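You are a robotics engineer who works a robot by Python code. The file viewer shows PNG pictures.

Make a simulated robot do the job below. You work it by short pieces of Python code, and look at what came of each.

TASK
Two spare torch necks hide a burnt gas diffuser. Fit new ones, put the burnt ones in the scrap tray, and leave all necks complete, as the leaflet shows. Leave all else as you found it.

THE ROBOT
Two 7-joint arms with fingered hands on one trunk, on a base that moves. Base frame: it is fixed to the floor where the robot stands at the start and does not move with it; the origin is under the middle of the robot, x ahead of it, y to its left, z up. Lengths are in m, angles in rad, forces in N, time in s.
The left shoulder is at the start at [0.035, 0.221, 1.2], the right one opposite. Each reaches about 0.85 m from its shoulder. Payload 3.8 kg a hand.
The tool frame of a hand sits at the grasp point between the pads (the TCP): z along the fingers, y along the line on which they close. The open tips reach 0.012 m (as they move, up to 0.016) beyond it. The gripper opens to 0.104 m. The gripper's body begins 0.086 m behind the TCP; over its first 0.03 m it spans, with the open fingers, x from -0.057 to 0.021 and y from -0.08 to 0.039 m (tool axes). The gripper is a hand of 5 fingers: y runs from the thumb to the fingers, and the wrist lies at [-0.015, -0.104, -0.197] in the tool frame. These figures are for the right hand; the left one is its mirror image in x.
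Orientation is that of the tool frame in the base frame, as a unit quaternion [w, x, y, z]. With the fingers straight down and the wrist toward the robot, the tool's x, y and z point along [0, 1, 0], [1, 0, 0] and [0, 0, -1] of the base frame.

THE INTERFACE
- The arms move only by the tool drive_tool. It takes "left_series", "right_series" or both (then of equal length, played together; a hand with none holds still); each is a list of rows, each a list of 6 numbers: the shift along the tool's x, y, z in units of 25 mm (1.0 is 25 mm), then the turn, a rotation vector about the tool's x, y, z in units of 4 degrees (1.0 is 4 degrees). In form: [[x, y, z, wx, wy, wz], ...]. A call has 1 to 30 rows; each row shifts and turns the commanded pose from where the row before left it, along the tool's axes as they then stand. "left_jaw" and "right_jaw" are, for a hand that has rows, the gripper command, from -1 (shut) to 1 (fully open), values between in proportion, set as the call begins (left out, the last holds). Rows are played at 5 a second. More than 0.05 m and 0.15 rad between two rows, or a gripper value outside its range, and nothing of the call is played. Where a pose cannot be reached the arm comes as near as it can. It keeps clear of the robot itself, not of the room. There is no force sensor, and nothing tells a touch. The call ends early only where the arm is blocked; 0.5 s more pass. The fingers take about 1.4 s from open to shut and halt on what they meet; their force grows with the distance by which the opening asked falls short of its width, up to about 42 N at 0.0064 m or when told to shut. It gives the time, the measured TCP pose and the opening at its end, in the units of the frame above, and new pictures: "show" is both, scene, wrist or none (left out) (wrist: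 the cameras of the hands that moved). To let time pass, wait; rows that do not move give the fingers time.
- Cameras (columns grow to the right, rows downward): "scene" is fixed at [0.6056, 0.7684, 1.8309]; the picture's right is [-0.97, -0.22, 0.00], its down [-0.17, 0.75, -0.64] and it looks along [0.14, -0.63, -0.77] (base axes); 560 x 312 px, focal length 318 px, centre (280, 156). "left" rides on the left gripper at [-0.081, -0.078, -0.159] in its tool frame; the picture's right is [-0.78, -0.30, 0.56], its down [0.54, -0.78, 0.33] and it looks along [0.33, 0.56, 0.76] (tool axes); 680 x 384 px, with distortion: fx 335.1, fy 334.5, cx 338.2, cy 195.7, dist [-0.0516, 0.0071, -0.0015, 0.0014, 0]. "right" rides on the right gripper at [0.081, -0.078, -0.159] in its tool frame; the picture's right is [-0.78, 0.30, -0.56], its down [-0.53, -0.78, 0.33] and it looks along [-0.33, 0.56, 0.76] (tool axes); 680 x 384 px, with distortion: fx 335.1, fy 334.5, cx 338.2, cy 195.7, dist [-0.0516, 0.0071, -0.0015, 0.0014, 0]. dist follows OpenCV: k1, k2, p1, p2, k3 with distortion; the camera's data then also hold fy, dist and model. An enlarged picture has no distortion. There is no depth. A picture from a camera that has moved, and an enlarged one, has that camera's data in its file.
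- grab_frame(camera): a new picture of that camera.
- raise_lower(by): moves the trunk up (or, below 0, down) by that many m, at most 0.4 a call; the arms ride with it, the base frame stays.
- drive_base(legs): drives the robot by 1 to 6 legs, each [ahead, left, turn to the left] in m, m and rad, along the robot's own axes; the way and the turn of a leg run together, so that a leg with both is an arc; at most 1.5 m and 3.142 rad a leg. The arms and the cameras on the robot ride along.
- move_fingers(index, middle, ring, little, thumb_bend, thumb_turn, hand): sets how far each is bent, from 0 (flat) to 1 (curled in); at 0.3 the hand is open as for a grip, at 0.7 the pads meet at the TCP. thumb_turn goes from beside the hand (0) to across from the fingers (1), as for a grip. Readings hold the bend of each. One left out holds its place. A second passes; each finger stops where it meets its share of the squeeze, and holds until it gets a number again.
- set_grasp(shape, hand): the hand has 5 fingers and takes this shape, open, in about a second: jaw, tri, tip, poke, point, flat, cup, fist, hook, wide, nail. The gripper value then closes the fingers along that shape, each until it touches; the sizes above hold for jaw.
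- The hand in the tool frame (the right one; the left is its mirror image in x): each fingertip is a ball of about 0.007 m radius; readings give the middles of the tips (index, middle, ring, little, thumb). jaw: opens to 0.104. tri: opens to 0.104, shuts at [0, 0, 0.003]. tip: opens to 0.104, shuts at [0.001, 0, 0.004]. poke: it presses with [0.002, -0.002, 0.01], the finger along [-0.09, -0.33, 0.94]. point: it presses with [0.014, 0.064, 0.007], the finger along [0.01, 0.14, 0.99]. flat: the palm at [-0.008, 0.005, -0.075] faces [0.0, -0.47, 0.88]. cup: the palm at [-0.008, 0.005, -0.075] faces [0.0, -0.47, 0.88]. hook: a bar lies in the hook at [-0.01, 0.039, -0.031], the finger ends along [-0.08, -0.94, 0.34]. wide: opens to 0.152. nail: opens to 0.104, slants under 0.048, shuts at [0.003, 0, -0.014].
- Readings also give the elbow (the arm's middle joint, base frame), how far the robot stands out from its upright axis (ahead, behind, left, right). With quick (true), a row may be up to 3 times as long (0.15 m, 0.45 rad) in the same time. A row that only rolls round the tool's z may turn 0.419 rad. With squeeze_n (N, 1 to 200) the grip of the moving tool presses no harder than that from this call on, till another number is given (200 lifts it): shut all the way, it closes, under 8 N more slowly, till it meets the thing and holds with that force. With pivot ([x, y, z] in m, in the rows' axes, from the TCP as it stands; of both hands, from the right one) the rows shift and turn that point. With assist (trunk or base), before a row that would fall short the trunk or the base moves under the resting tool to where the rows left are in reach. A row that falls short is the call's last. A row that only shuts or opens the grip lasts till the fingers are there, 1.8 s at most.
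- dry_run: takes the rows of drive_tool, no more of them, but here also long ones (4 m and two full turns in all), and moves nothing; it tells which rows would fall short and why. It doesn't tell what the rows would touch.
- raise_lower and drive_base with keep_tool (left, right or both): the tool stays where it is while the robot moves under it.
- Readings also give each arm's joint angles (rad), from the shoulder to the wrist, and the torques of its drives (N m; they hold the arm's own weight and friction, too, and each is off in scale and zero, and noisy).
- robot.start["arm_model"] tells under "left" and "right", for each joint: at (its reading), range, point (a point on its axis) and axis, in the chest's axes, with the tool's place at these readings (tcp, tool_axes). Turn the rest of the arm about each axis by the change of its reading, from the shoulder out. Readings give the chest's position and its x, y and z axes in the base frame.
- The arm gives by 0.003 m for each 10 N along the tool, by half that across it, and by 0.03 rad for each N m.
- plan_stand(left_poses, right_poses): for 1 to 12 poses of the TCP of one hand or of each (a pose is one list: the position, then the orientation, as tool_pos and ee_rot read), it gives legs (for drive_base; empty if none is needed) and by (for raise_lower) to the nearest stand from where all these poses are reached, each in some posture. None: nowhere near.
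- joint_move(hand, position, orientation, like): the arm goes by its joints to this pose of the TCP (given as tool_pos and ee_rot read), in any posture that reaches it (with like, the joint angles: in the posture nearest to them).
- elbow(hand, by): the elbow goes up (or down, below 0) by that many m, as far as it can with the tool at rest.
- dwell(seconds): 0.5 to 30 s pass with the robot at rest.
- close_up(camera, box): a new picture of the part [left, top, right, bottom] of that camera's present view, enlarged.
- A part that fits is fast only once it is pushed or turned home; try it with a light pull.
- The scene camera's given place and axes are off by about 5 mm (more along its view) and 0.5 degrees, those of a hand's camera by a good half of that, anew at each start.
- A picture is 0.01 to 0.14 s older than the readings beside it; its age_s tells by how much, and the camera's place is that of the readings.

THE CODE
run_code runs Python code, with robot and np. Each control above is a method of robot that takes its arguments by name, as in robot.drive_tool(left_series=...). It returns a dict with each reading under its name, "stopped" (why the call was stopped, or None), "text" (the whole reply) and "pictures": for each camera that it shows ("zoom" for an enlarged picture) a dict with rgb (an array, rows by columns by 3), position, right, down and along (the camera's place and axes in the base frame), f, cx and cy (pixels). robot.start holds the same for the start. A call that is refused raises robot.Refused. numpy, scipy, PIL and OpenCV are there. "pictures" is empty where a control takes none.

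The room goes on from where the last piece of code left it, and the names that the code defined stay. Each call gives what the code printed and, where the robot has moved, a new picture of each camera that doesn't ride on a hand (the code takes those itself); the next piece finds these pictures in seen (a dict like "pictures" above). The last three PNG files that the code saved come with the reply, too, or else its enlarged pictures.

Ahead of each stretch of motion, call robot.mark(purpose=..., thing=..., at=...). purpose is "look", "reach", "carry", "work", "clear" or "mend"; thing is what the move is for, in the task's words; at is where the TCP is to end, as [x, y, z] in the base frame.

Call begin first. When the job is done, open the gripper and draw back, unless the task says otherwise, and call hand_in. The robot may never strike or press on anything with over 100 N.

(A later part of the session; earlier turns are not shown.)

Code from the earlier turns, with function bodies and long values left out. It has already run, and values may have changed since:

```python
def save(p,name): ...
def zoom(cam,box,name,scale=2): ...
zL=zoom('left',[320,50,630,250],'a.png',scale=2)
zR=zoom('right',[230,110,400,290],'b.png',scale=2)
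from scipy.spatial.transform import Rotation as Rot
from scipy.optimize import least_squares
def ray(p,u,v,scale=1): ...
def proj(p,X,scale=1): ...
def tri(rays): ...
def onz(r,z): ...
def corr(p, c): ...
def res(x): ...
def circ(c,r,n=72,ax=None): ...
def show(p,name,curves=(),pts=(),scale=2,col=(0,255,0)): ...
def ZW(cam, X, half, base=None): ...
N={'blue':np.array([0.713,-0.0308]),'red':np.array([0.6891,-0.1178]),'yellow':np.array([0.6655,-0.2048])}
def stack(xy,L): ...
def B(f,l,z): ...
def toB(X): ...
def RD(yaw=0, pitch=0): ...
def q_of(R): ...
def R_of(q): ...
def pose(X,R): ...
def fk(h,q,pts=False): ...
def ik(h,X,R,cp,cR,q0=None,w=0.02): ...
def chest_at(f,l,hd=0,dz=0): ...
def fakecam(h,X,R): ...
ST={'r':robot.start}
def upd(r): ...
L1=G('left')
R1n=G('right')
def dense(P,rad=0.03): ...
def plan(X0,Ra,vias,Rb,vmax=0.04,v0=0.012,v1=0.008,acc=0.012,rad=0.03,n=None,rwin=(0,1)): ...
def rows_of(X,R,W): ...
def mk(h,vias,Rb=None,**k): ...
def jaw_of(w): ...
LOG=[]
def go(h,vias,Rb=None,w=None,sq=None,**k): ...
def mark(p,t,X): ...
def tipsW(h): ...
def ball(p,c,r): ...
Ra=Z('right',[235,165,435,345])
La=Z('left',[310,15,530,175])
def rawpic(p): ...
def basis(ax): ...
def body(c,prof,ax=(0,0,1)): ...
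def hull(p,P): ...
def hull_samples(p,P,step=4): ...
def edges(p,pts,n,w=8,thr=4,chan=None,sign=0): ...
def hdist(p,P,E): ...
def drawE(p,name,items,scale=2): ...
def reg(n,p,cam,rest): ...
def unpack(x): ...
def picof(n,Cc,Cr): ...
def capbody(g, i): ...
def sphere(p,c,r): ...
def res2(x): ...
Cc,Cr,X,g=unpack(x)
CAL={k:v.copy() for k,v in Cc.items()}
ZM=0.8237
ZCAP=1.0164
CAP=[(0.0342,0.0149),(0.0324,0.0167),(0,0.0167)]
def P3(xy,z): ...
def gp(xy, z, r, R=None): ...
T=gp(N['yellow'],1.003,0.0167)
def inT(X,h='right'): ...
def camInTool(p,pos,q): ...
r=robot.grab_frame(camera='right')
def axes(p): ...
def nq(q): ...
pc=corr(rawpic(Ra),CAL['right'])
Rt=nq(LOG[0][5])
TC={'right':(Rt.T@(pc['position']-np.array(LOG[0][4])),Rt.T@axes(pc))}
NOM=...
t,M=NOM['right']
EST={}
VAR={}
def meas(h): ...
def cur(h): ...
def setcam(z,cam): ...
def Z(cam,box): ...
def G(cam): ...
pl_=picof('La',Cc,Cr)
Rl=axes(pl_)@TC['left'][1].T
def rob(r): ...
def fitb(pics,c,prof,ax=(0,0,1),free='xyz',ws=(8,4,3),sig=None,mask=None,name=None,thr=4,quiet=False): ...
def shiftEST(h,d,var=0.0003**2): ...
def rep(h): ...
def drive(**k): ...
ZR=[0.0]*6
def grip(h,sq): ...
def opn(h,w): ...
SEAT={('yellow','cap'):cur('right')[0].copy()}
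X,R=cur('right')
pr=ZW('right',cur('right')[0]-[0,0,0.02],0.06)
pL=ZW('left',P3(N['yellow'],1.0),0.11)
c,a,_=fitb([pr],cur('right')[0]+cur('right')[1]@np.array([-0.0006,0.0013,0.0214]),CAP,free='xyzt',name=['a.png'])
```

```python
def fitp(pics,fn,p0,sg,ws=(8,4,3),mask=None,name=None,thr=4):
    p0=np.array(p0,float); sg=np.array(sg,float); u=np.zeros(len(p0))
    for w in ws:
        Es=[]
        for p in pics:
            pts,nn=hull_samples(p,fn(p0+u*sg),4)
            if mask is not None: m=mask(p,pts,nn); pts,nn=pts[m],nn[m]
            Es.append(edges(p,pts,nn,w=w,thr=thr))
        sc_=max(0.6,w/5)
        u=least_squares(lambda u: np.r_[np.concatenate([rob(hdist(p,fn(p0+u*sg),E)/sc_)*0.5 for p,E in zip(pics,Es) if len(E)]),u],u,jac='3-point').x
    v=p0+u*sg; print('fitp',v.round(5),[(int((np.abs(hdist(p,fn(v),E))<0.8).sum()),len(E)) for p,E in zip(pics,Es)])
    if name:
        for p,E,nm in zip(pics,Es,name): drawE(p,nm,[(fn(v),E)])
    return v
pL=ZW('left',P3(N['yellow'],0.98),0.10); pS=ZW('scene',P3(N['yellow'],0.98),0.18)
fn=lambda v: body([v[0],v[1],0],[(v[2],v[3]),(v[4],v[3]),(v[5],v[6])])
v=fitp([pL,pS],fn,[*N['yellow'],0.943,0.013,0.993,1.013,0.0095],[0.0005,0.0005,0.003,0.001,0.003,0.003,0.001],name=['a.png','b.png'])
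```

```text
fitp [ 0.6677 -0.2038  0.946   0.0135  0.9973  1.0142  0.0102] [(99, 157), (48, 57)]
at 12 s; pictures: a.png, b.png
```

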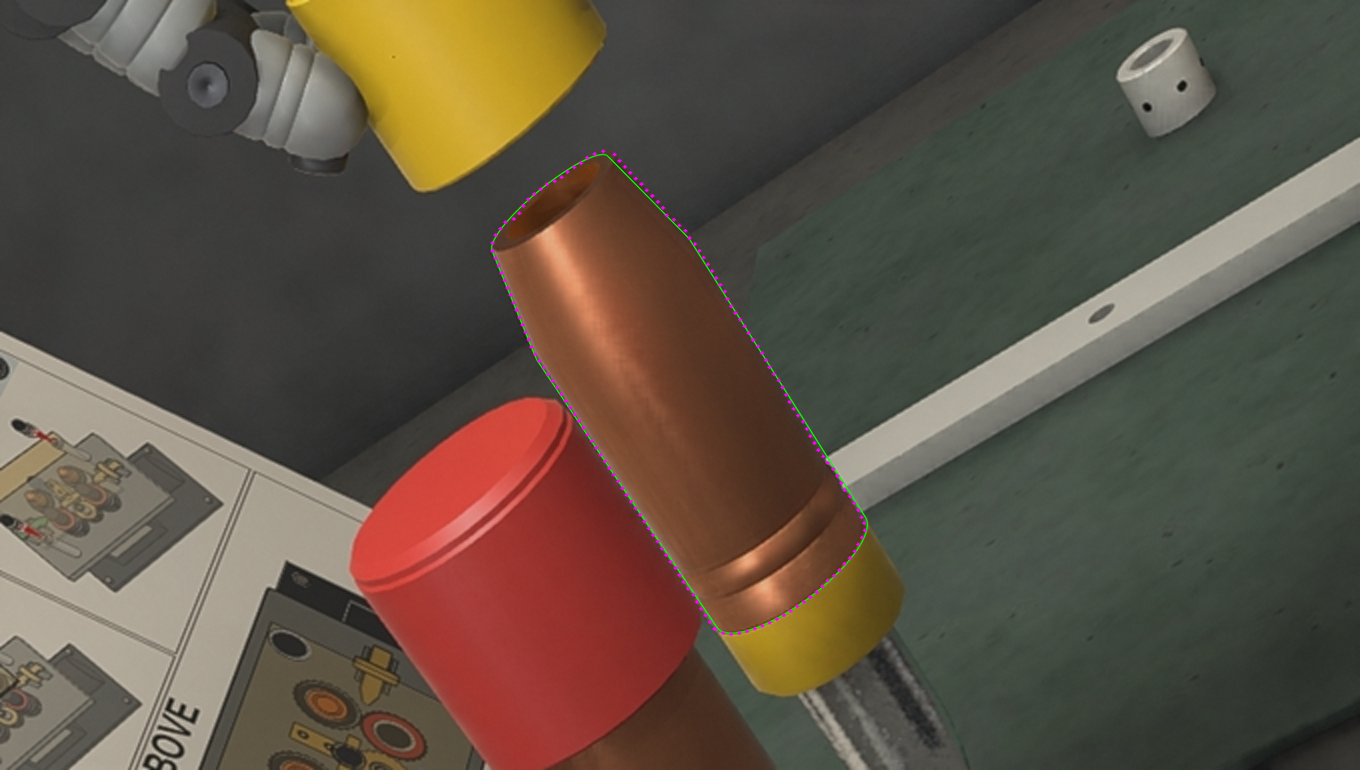

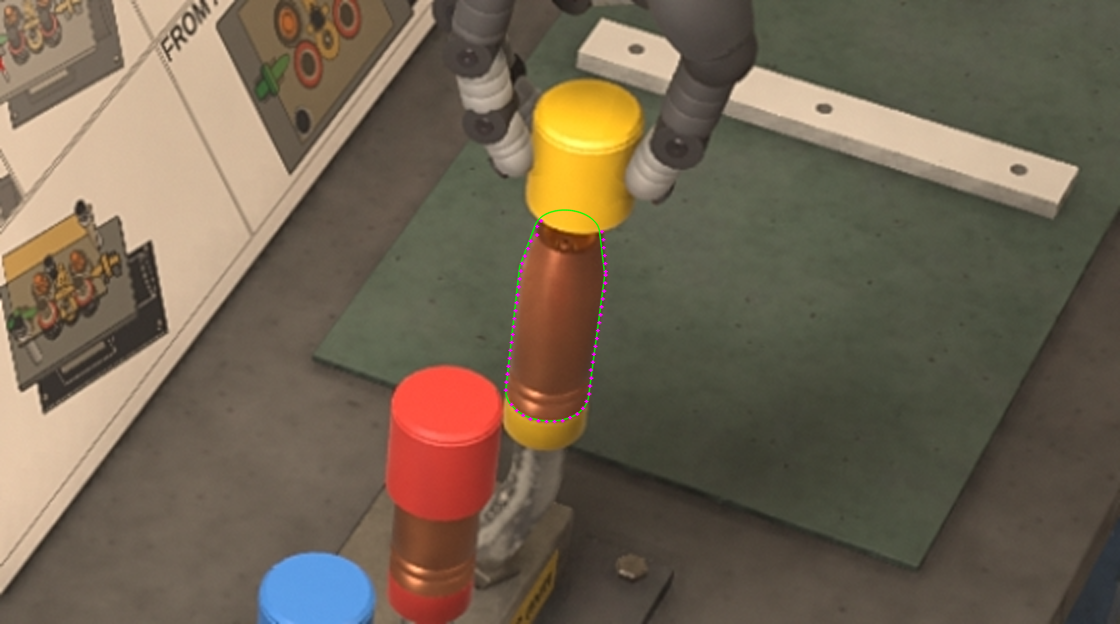

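```python
NOZ=[(0,0.0135),(0.0505,0.0135),(0.068,0.0105)]; ZN=0.946
SPOT={'cap':B(0.75,-0.185,ZM),'nozzle':B(0.68,-0.205,ZM),'ring':B(0.72,-0.28,ZM)}
off=inT(c)
T=SPOT['cap']-RD()@off+[0,0,-0.0003]
mark('carry','yellow cap',T)
X,R=cur('right')
go('right',[B(0.735,-0.15,1.05),T+[0,0,0.07],T],RD(),rad=[0.08,0.04],v1=0.003,acc=0.007)
pr=ZW('right',cur('right')[0]-[0,0,0.01],0.06); pS=ZW('scene',SPOT['cap'],0.2)
c,a,_=fitb([pr],SPOT['cap'],CAP,free='xyzt',name=['a.png']); print('in tool',inT(c))
c2,a,_=fitb([pS],SPOT['cap'],CAP,free='xy',name=['b.png'])
```

```text
right t 15.3 B [ 0.7486 -0.1839  0.845 ] innov mm [-1.7 -1.   0.6] rot [-0.04  0.04 -0.06] w 0.0265 q [0.62, 1.016, -0.819, 1.936, 0.59, -1.089, 0.843]
fit c [ 0.6737 -0.3757  0.8248] B [ 0.7488 -0.185   0.8248] tilt(f,l)deg [-0.56  0.52] dr 0.0 inl [(128, 140)]
in tool [-0.0011  0.0002  0.0202]
fit c [ 0.6759 -0.3732  0.8237] B [ 0.7504 -0.1821  0.8237] tilt(f,l)deg [-0. -0.] dr 0.0 inl [(16, 30)]
at 15 s; pictures: scene, a.png, b.png
```

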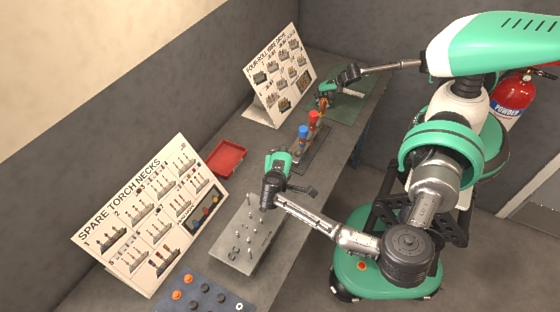

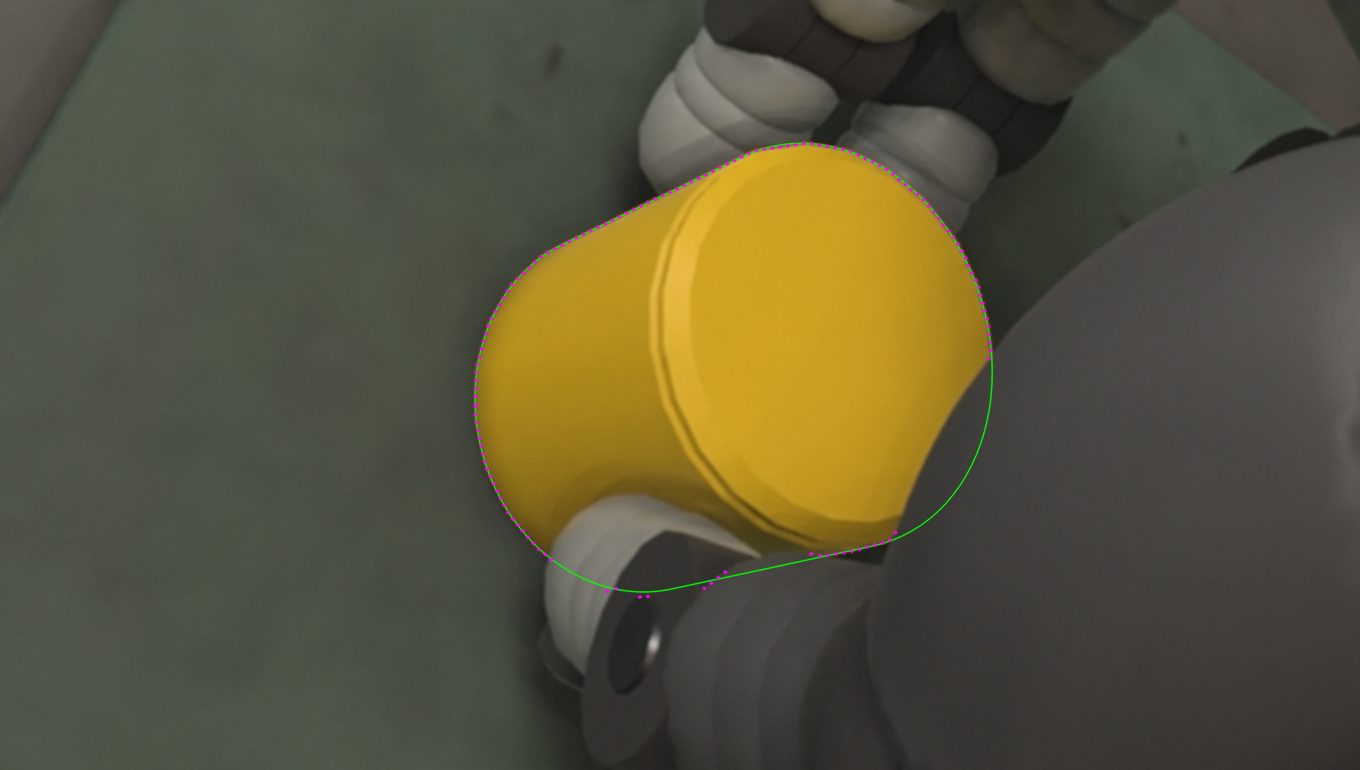

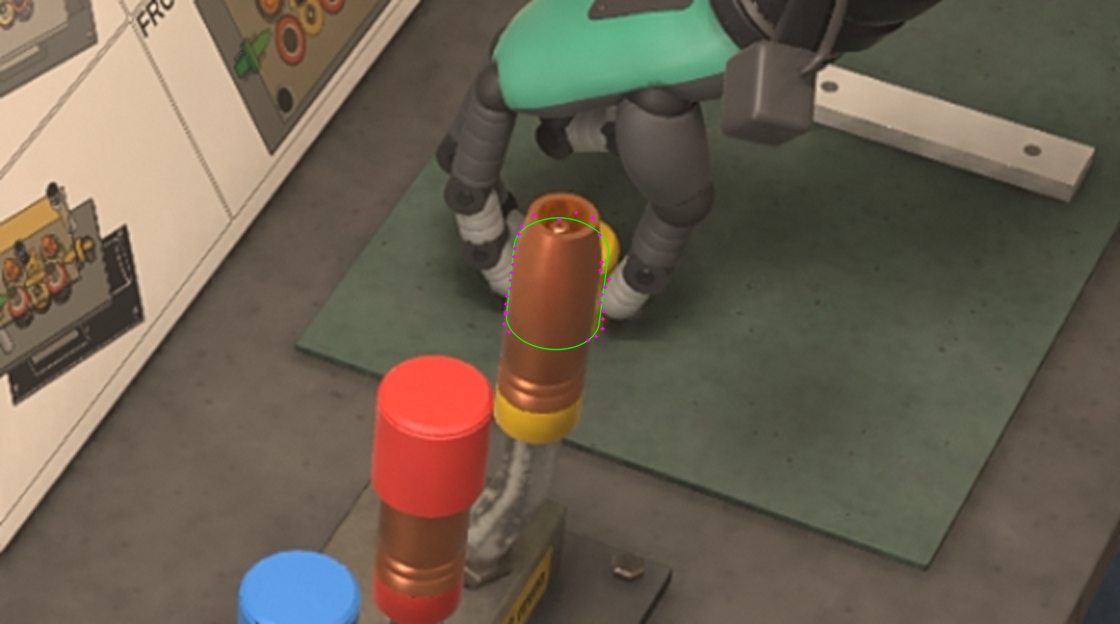

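```python
ZM=0.8243
for k in SPOT: SPOT[k][2]=ZM
PUT={'cap':(cur('right')[0].copy(),c.copy())}
X,R=cur('right')
mark('clear','yellow cap',X+[0,0,0.04])
opn('right',0.05)
pr=ZW('right',cur('right')[0]-[0,0,0.01],0.06)
c,a,_=fitb([pr],c,CAP,free='xyzt'); print('in tool',inT(c)); PUT['cap']=(cur('right')[0].copy(),c.copy())
T=gp(N['yellow'],0.990,0.0135)+RD()@np.array([0.0007,0,0])
mark('reach','nozzle of the yellow neck',T)
go('right',[X+[0,0,0.13],B(0.70,-0.10,1.065),P3(T,1.06),T],RD(),rad=[0.07,0.05,0.025],v1=0.005,acc=0.009)
pr=ZW('right',cur('right')[0]-[0,0,0.01],0.06)
c,a,_=fitb([pr],P3(N['yellow'],ZN),NOZ,free='xyz',name=['a.png']); print('in tool',inT(c))
pL=ZW('left',P3(N['yellow'],0.99),0.10); show(pL,'b.png')
```

```text
right t 17.0 B [ 0.7485 -0.1841  0.8447] innov mm [-0.4 -0.6 -0.7] rot [-0.02  0.01 -0.11] w 0.0493 q [0.62, 1.014, -0.819, 1.934, 0.59, -1.089, 0.843]
fit c [ 0.6732 -0.3758  0.8264] B [ 0.7484 -0.1852  0.8264] tilt(f,l)deg [-1.03  1.  ] dr 0.0 inl [(157, 167)]
in tool [-0.0011 -0.0001  0.0183]
right t 20.3 B [ 0.6976 -0.0193  0.9901] innov mm [1.1 1.1 0.1] rot [ 0.08 -0.03  0.43] w 0.0493 q [1.019, 0.656, -0.963, 2.176, 0.609, -1.747, 1.115]
fit c [ 0.6677 -0.2038  0.9449] B [ 0.6978 -0.0208  0.9449] tilt(f,l)deg [-0. -0.] dr 0.0 inl [(99, 170)]
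in tool [-0.0014  0.0003  0.0452]
at 20 s; pictures: scene, a.png, b.png
```

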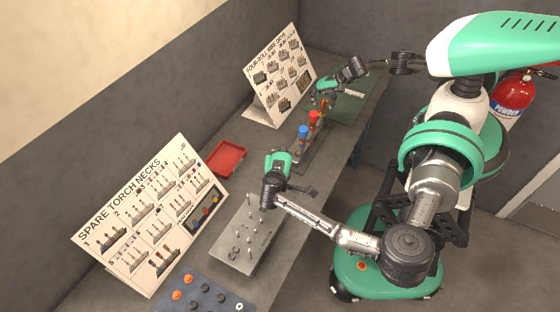

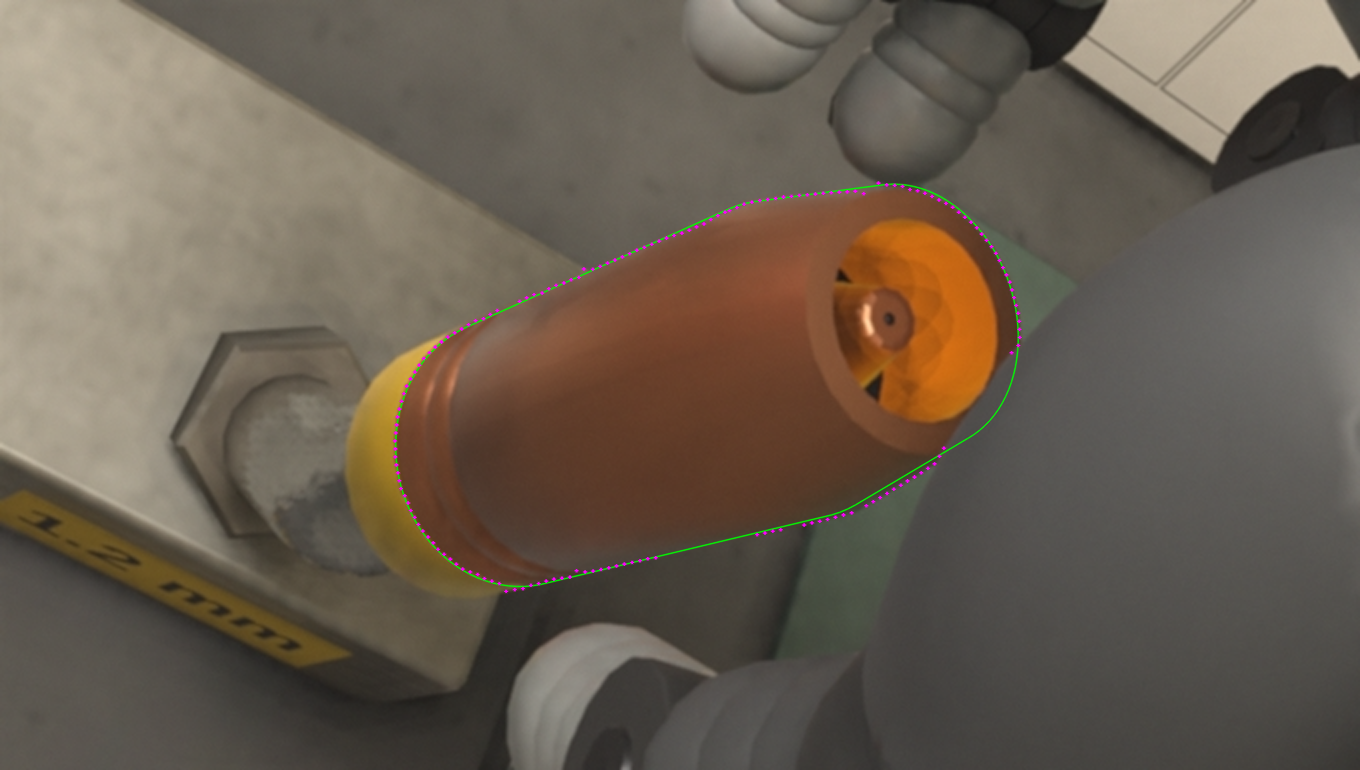

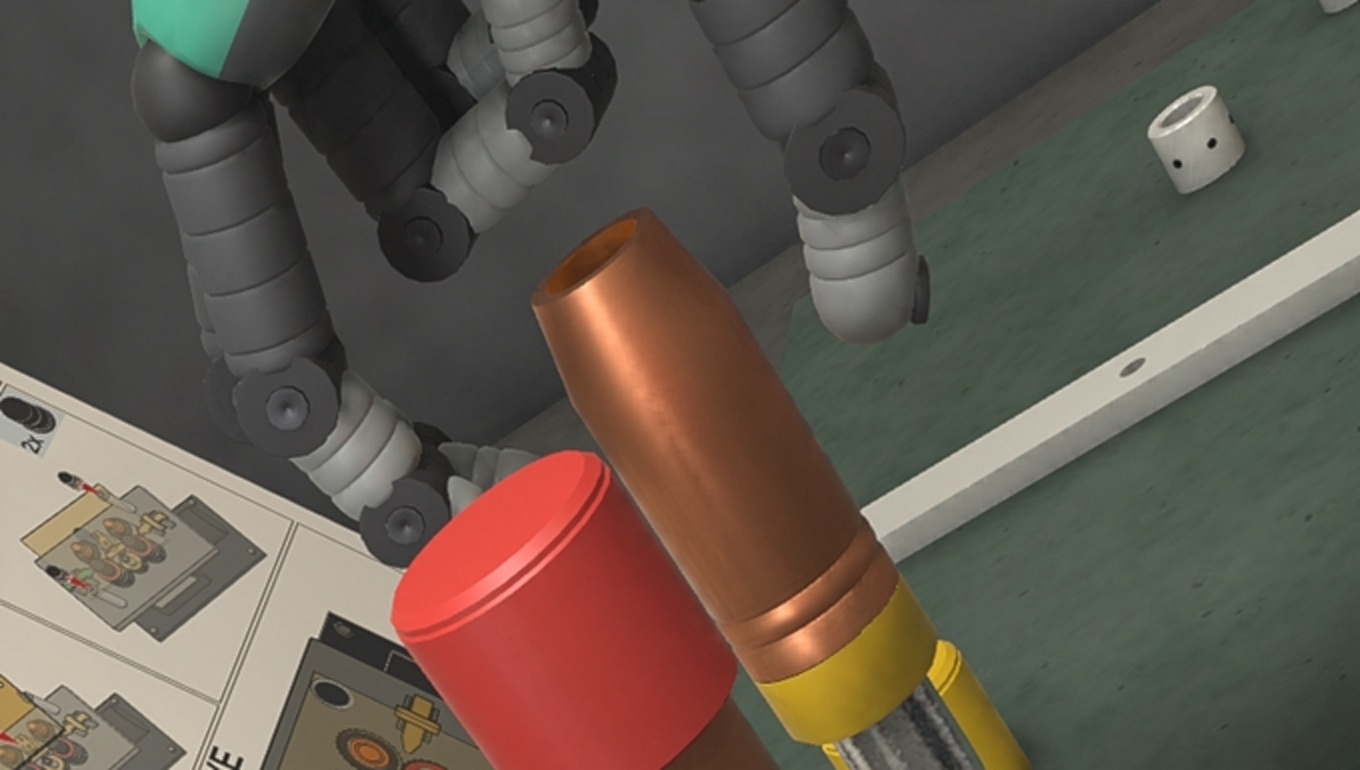

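```python
X,R=cur('right')
mark('work','nozzle of the yellow neck',X+[0,0,0.078])
grip('right',22)
SEAT[('yellow','nozzle')]=cur('right')[0].copy()
X,R=cur('right'); go('right',[X+[0,0,0.078]],vmax=0.014,v0=0.003,acc=0.0015,v1=0.008)
pr=ZW('right',cur('right')[0]-[0,0,0.05],0.075); pL=ZW('left',P3(N['yellow'],0.99),0.09); pS=ZW('scene',P3(N['yellow'],0.99),0.18)
c,a,_=fitb([pr],cur('right')[0]+cur('right')[1]@np.array([-0.001,0.0003,0.0445]),NOZ,free='xyzt',name=['a.png']); print('in tool',inT(c))
show(pL,'b.png'); show(pS,'c.png')
```

```text
right t 22.0 B [ 0.6978 -0.019   0.9901] innov mm [0.4 0.8 0.1] rot [ 0.08 -0.03  0.43] w 0.0191 q [1.021, 0.656, -0.963, 2.176, 0.611, -1.747, 1.115]
[[0.0089, 0.0143, 0.004], [-0.0088, 0.0164, 0.004], [-0.0008, -0.0189, 0.0032]]
right t 24.4 B [ 0.6978 -0.0195  1.0683] innov mm [ 0.1 -1.4  0.6] rot [ 0.07 -0.07  0.49] w 0.0146 q [1.208, 0.618, -0.904, 2.15, 0.785, -1.876, 1.11]
fit c [ 0.6676 -0.2039  1.0234] B [ 0.6977 -0.0208  1.0234] tilt(f,l)deg [ 0.72 -1.14] dr -0.0 inl [(107, 134)]
in tool [-0.0013 -0.      0.0449]
at 24 s; pictures: scene, a.png, b.png, c.png
```

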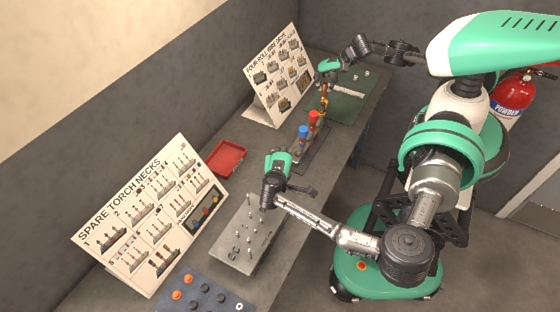

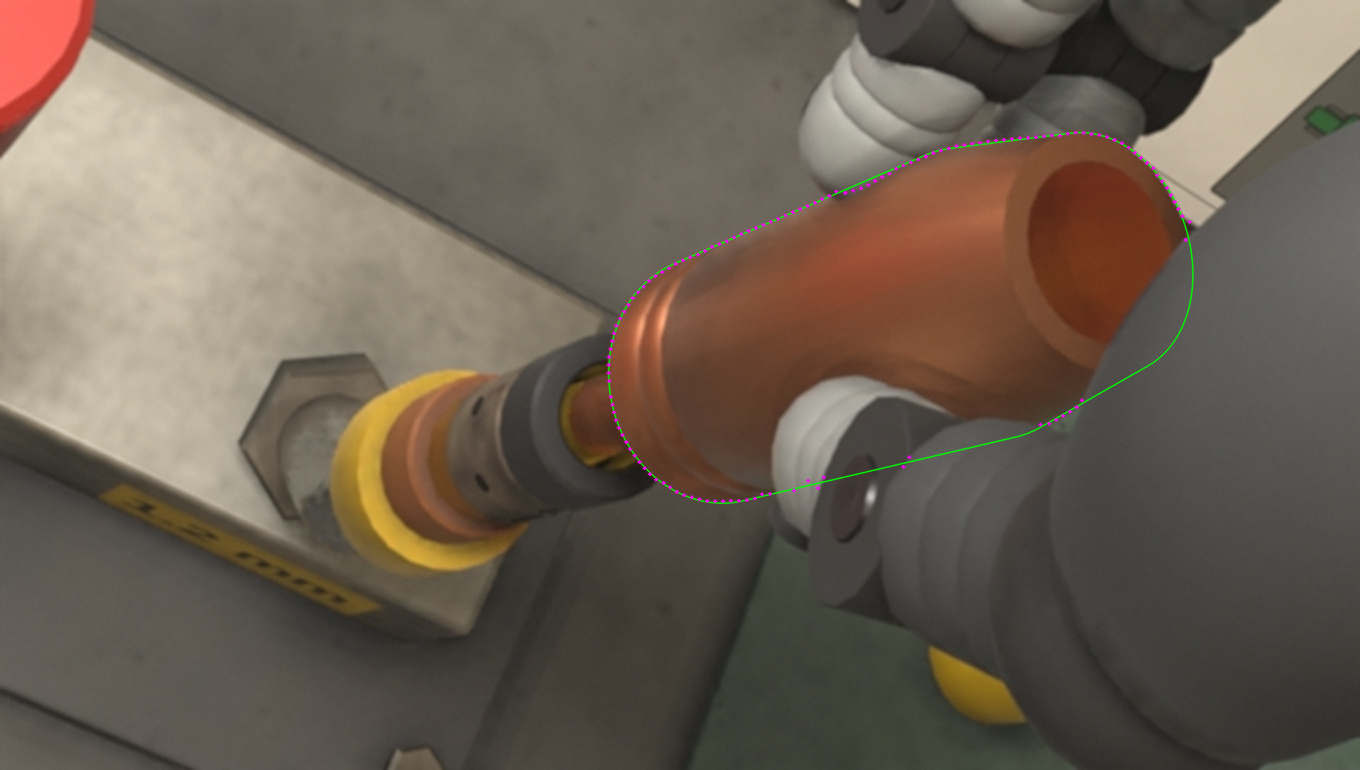

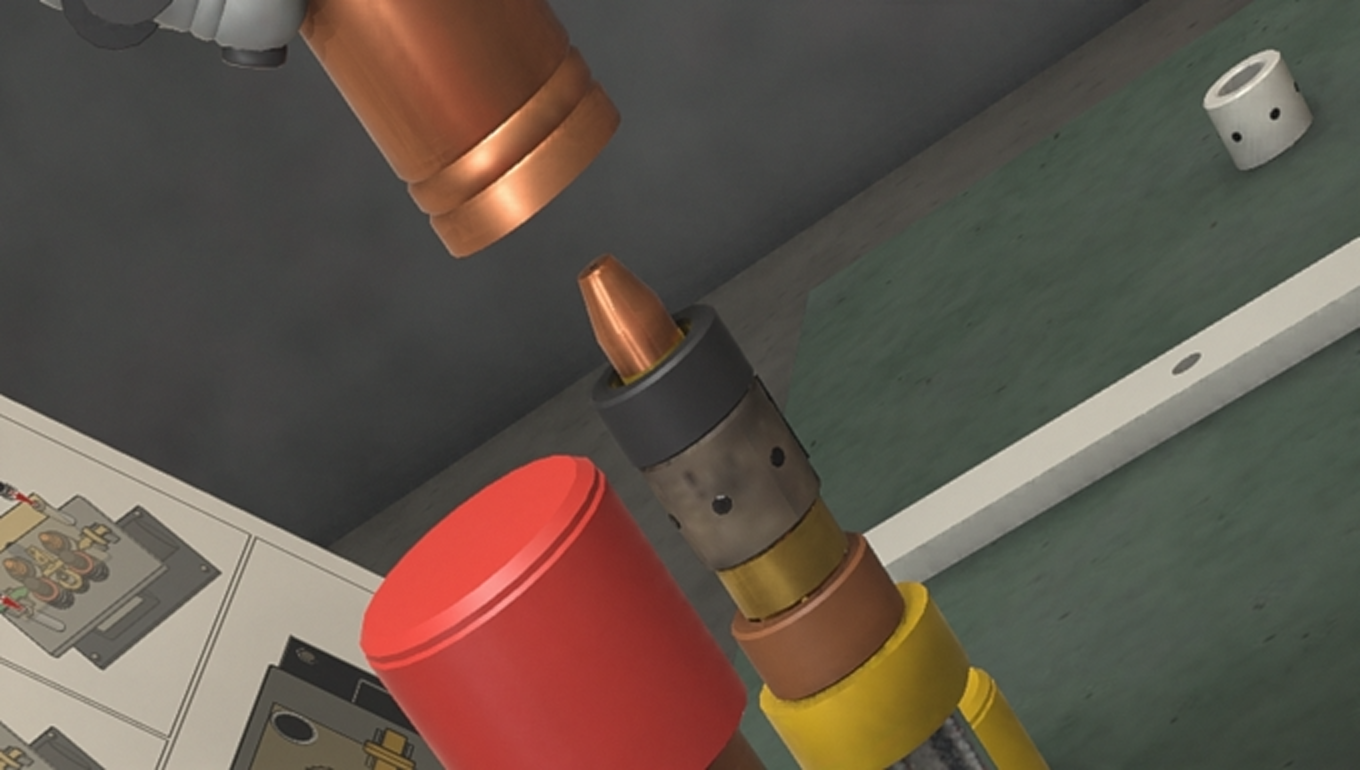

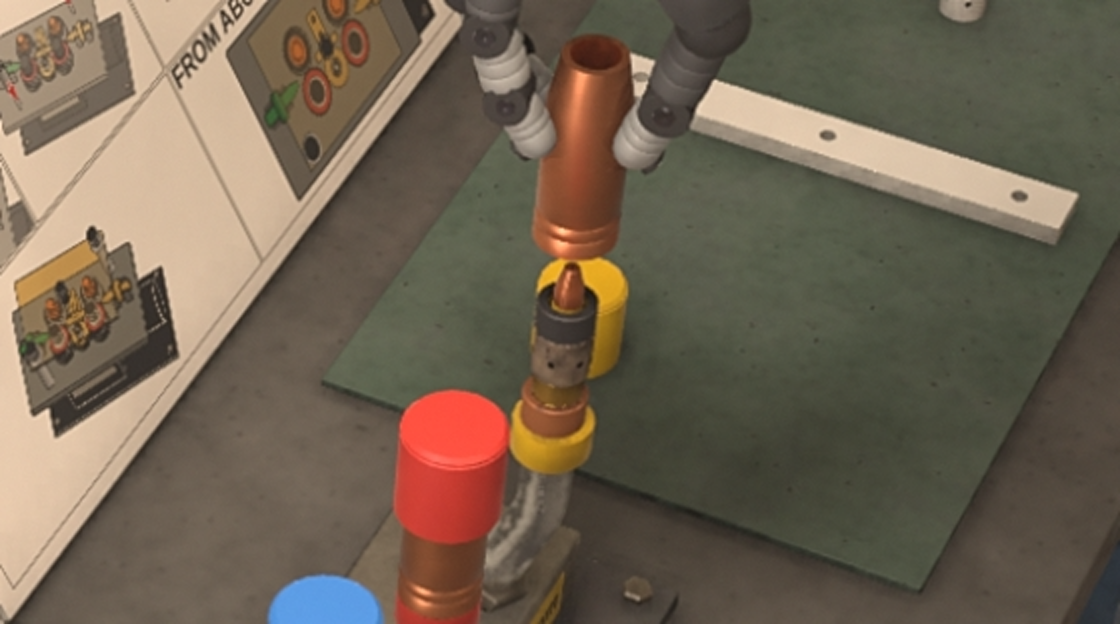

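```python
cN,aN=c.copy(),a.copy()
pL=ZW('left',P3(N['yellow'],0.982),0.075)
Ls=[(0.946,0.0135),(0.957,0.0107),(0.9655,0.008),(0.9655,0.0093),(0.984,0.0096),(0.994,0.0096),(0.994,0.005),(1.009,0.0025)]
show(pL,'a.png',stack(N['yellow'],Ls),scale=2); show(pL,'b.png')
pr=ZW('right',P3(N['yellow'],0.975),0.05); show(pr,'c.png',stack(N['yellow'],Ls))
```

```text
at 24 s; pictures: a.png, b.png, c.png
```

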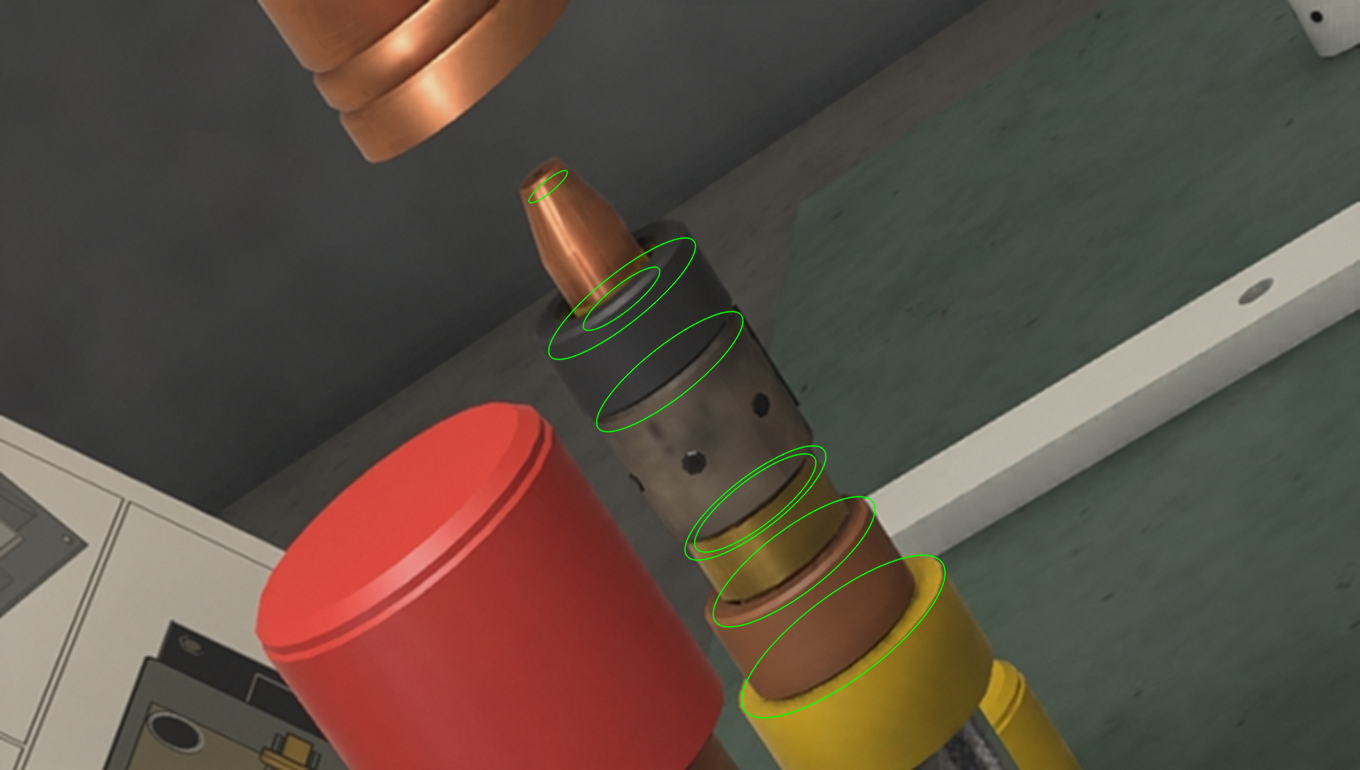

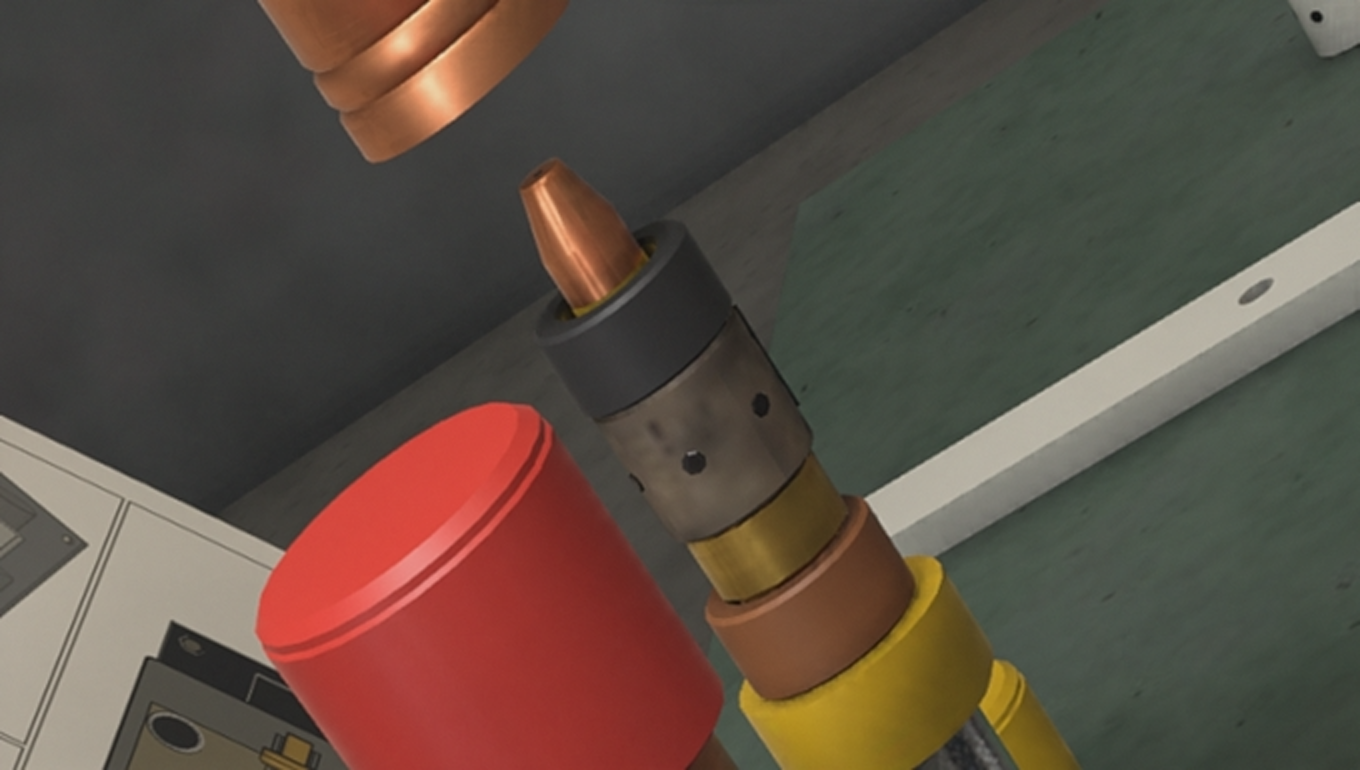

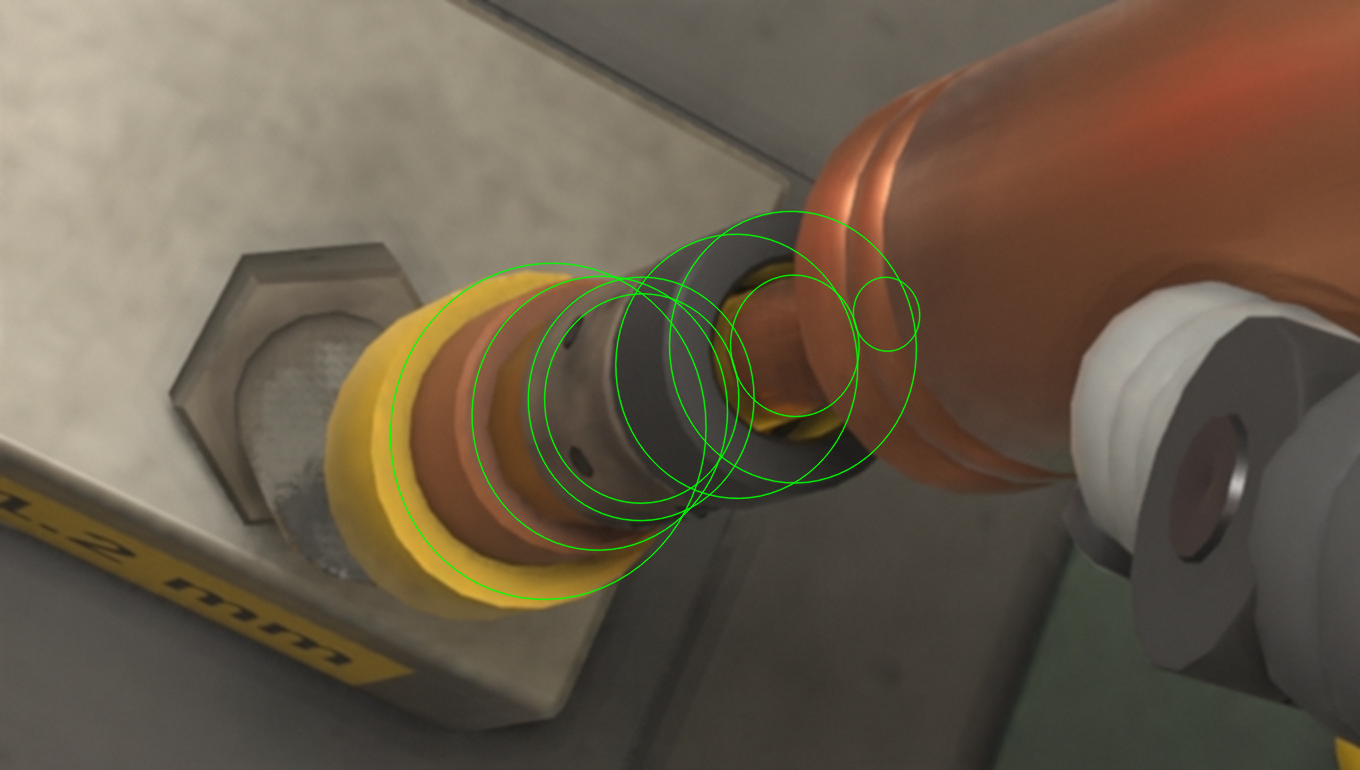

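```python
ny=N['yellow']
pL=ZW('left',P3(ny,0.97),0.085); pS=ZW('scene',P3(ny,0.98),0.18)
def upmask(lo=-2,hi=2):
    def m(p,pts,nn):
        a=proj(p,np.array([P3(ny,0.95),P3(ny,1.0)])); d=a[1]-a[0]; d/=np.linalg.norm(d); k=nn@d; return (k>lo)&(k<hi)
    return m
vc=fitp([pL,pS],lambda v: body([*ny,0],[(v[0],v[2]),(v[1],v[2])]),[0.935,0.946,0.0135],[0.002,0.0002,0.0005],mask=upmask(hi=0.3),name=['a.png'])
vr=fitp([pL],lambda v: body([*ny,0],[(v[0],v[2]),(v[1]-0.0006,v[2]),(v[1],v[2]-0.0006)]),[0.9855,0.9965,0.0095],[0.001,0.001,0.0005],name=['b.png'],thr=1.5,ws=(4,3))
vt=fitp([pL],lambda v: body([*ny,0],[(0.997,v[0]),(v[1],v[0]),(v[2],v[3])]),[0.005,1.001,1.0105,0.0028],[0.0005,0.002,0.001,0.0005],mask=upmask(lo=-0.3),name=['c.png'],ws=(4,3))
```

```text
fitp [0.9329 0.946  0.0135] [(35, 52), (23, 23)]
fitp [0.986  0.9969 0.0097] [(54, 64)]
fitp [0.0048 1.0024 1.0103 0.0027] [(25, 31)]
at 24 s; pictures: a.png, b.png, c.png
```

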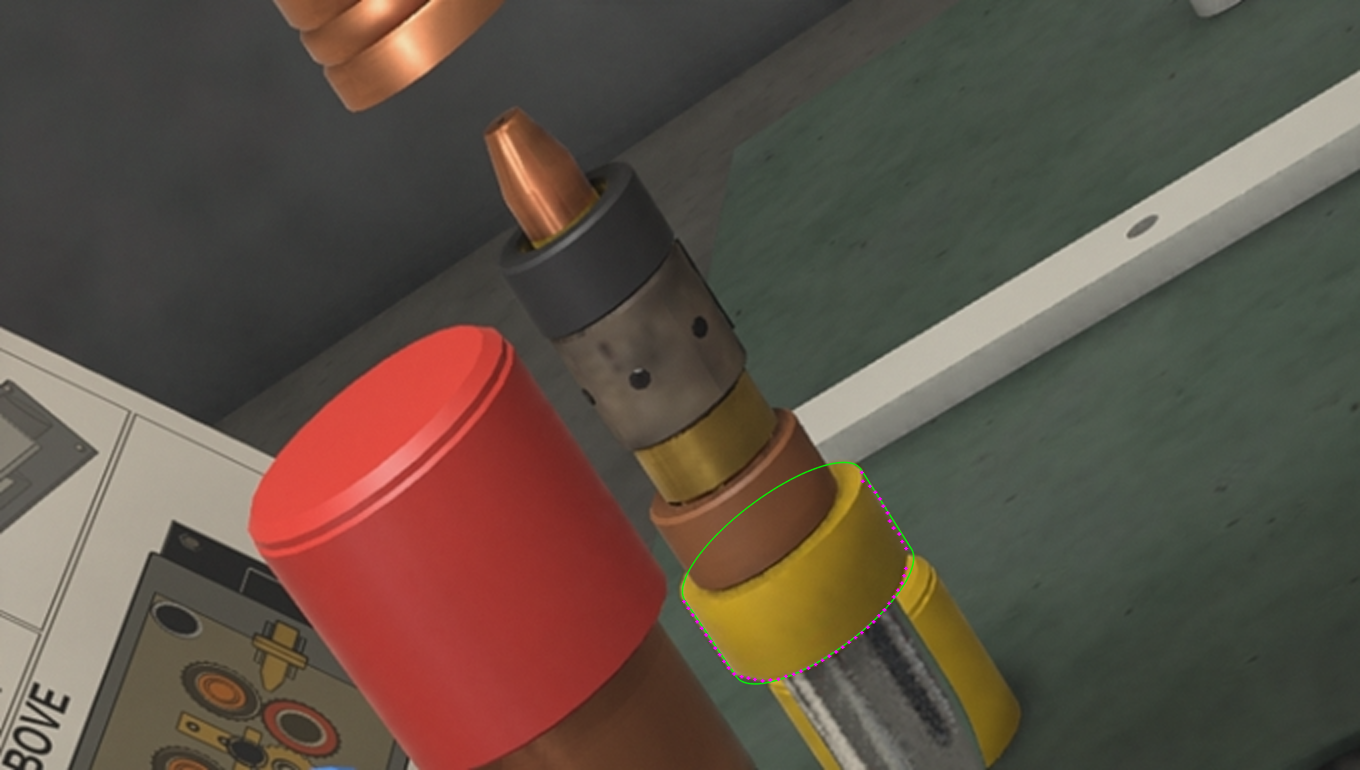

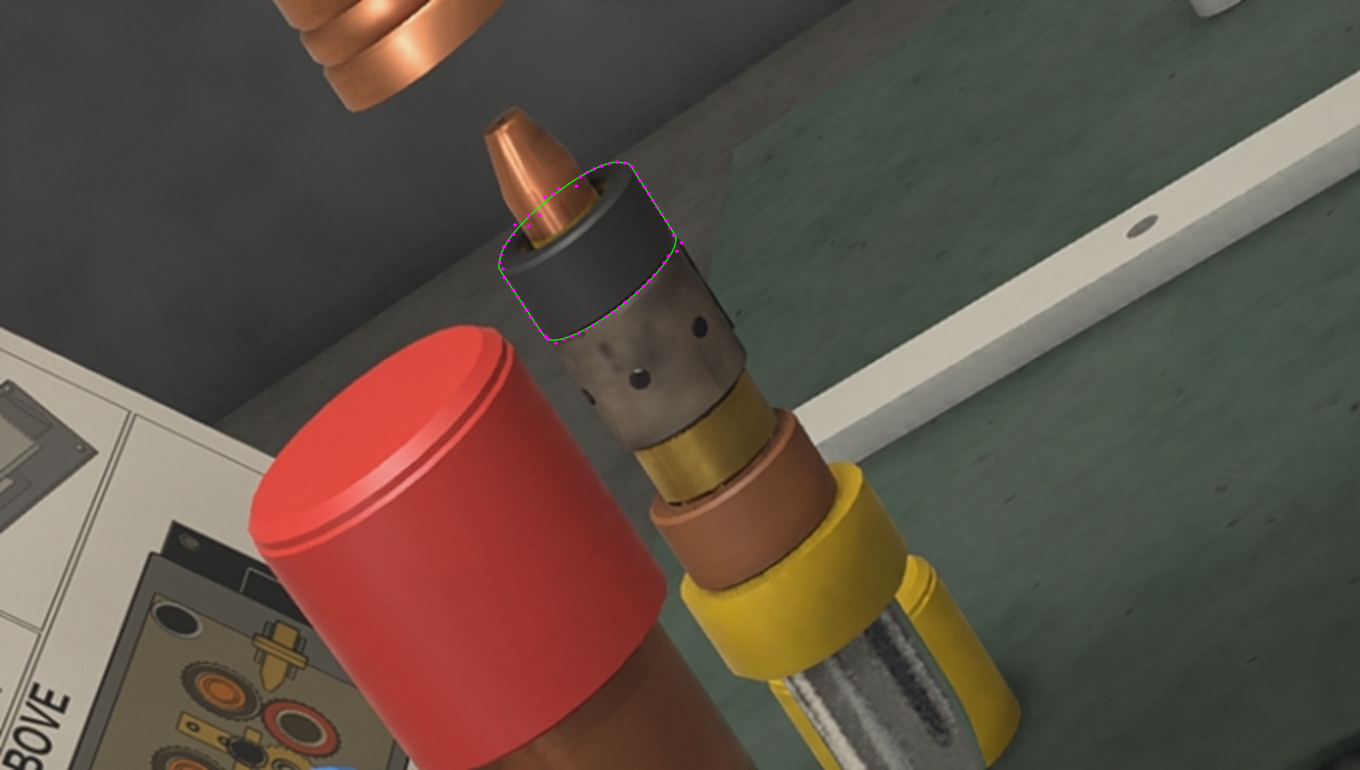

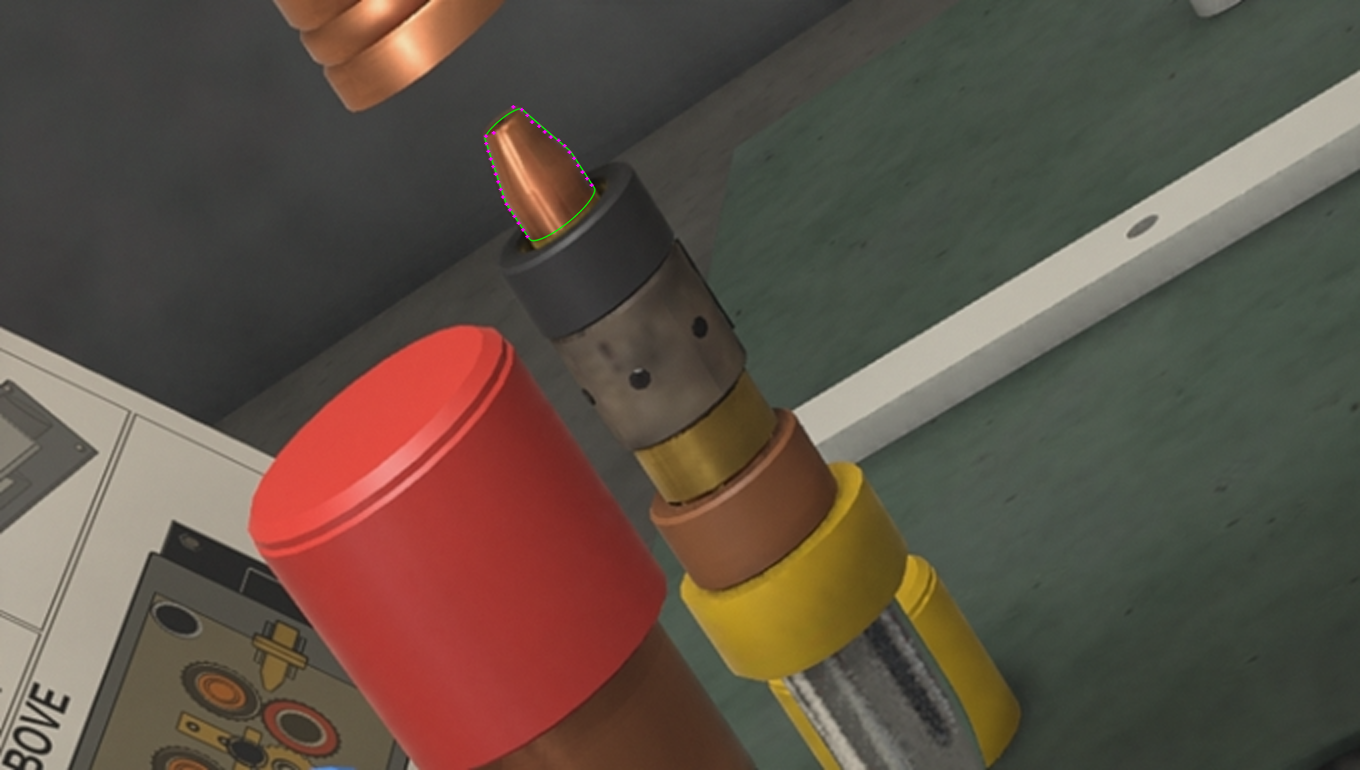

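```python
COL=[(0.933,0.0135),(0.946,0.0135)]
RING=[(0,0.0096),(0.0104,0.0096),(0.011,0.009)]; ZRING=0.986
DIF=[(0,0.0088),(0.0007,0.0094),(0.0193,0.0094),(0.02,0.0088)]; ZDIF=0.966
def shiftp(p,d): q=dict(p); q['position']=p['position']+d; return q
def axmask(c,lo,hi):
    def m(p,pts,nn):
        a=proj(p,np.array([c,np.array(c)+[0,0,0.02]])); d=a[1]-a[0]; d/=np.linalg.norm(d); k=nn@d; return (k>lo)&(k<hi)
    return m
def outside(p,pts,occ,mg=2):
    m=np.ones(len(pts),bool)
    for P in occ: m&=hdist(p,P,pts)>mg
    return m
def fing_occ(p,h,c):
    occ=[]
    tp=tipsW(h); X,R=cur(h)
    for i in (0,1,4):
        if np.linalg.norm(tp[i]-p['position'])<np.linalg.norm(P3(c,tp[i][2])-p['position'])+0.004:
            t2=tp[i]+R@np.array([0,-0.012 if i==4 else 0.012,-0.014])
            occ.append(np.vstack([sphere(p,tp[i],0.008),sphere(p,t2,0.010)]))
    return occ
def jfit(pics,part=None,statics=(),h='right',ws=(8,4,3),sp=(0.002,0.002,0.002,0.05),name=None,thr=3,occ={},pm={},apply=True,sh=None,fing=True):
    # pics: list of pictures; part=(base centre, profile, axis); statics=[(pic index, body points, mask)]
    sh=sh or max(np.sqrt(VAR[h]),0.0008)
    sg=np.r_[sp[0],sp[1],sp[2],sp[3],sp[3],[sh]*3,[0.0002]*3]; u=np.zeros(11)
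    def P_(i,v):
        p=pics[i]; return shiftp(p,v[5:8]) if p['cam']==h else (p if p['cam']=='scene' else shiftp(p,v[8:11]))
    def bd(v): return body(np.array(part[0])+v[:3],part[1],np.array(part[2])+np.array([v[3],v[4],0]))
    for w in ws:
        v=u*sg; items=[]
        for i in range(len(pics)):
            p=P_(i,v)
            if part is not None and pm.get(i,True) is not False:
                pts,nn=hull_samples(p,bd(v),4); m=outside(p,pts,(fing_occ(p,h,part[0]) if fing else [])+list(occ.get(i,[])))
                if callable(pm.get(i)): m&=pm[i](p,pts,nn)
                items.append((i,None,edges(p,pts[m],nn[m],w=w,thr=thr)))
        for i,P,mk_ in statics:
            p=P_(i,v); pts,nn=hull_samples(p,P,4); m=outside(p,pts,[bd(v)] if part is not None else [])
            if mk_ is not None: m&=mk_(p,pts,nn)
            items.append((i,P,edges(p,pts[m],nn[m],w=w,thr=thr)))
        items=[it for it in items if len(it[2])]; sc_=max(0.6,w/5)
        def f(u):
            v=u*sg; b=bd(v) if part is not None else None
            return np.r_[np.concatenate([rob(hdist(P_(i,v),b if P is None else P,E)/sc_)*0.5 for i,P,E in items]),u]
        u=least_squares(f,u,jac='3-point').x
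    v=u*sg; b=bd(v) if part is not None else None
    inl=[(pics[i]['cam'][0]+('p' if P is None else 's'),int((np.abs(hdist(P_(i,v),b if P is None else P,E))<0.8).sum()),len(E)) for i,P,E in items]
    print(' hand shift mm',(toB(v[5:8])*1000).round(2),'other cam',(toB(v[8:11])*1000).round(2),inl)
    if name:
        for i,nm in enumerate(name):
            if nm: drawE(P_(i,v),nm,[(b if P is None else P,E) for j,P,E in items if j==i])
    if apply: shiftEST(h,v[5:8])
    if part is None: print(' TCP',toB(cur(h)[0])); return v[5:8]
    c=np.array(part[0])+v[:3]; a=np.array(part[2])+np.array([v[3],v[4],0]); a/=np.linalg.norm(a)
    print(' part B',toB(c),'tilt',np.degrees(toB(a)[:2]).round(2),'in tool',inT(c,h),'TCP',toB(cur(h)[0]))
    return c,a
ORDER=['blue','red','yellow']
def capP(k): return body(P3(N[k],ZCAP-0.0342),CAP)
def colS(i,k): return (i,body(P3(N[k],0),COL),axmask(P3(N[k],0.94),-2,0.25))
def locpics(k):
    # extra right-camera picture of the neighbour cap on the left
    j=ORDER.index(k)-1
    if j<0: return None
    b=G('right'); u,v=proj(b,P3(N[ORDER[j]],1.0))[0]
    if not(20<u<660 and 20<v<364): return None
    return ZW('right',P3(N[ORDER[j]],1.0),0.06,b),capP(ORDER[j])
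pr=ZW('right',cur('right')[0]-[0,0,0.06],0.08); pL=ZW('left',P3(ny,0.995),0.13); pS=ZW('scene',P3(ny,1.01),0.18); pn,Pn=locpics('yellow')
c,a=jfit([pr,pL,pS,pn],(cN,NOZ,aN),[colS(0,'yellow'),colS(1,'yellow'),(3,Pn,None)],pm={3:False},name=['a.png','b.png',None,'c.png'],ws=(12,6,3,3))
```

```text
hand shift mm [ 0.96 -0.93  0.81] other cam [-0.16 -0.02  0.01] [('rp', 82, 94), ('lp', 65, 70), ('sp', 26, 50), ('rs', 39, 49), ('ls', 25, 35), ('rs', 158, 174)]
 part B [ 0.6988 -0.0219  1.0238] tilt [ 0.84 -1.16] in tool [-0.0014  0.0001  0.0453] TCP [ 0.6988 -0.0204  1.0691]
at 24 s; pictures: a.png, b.png, c.png
```

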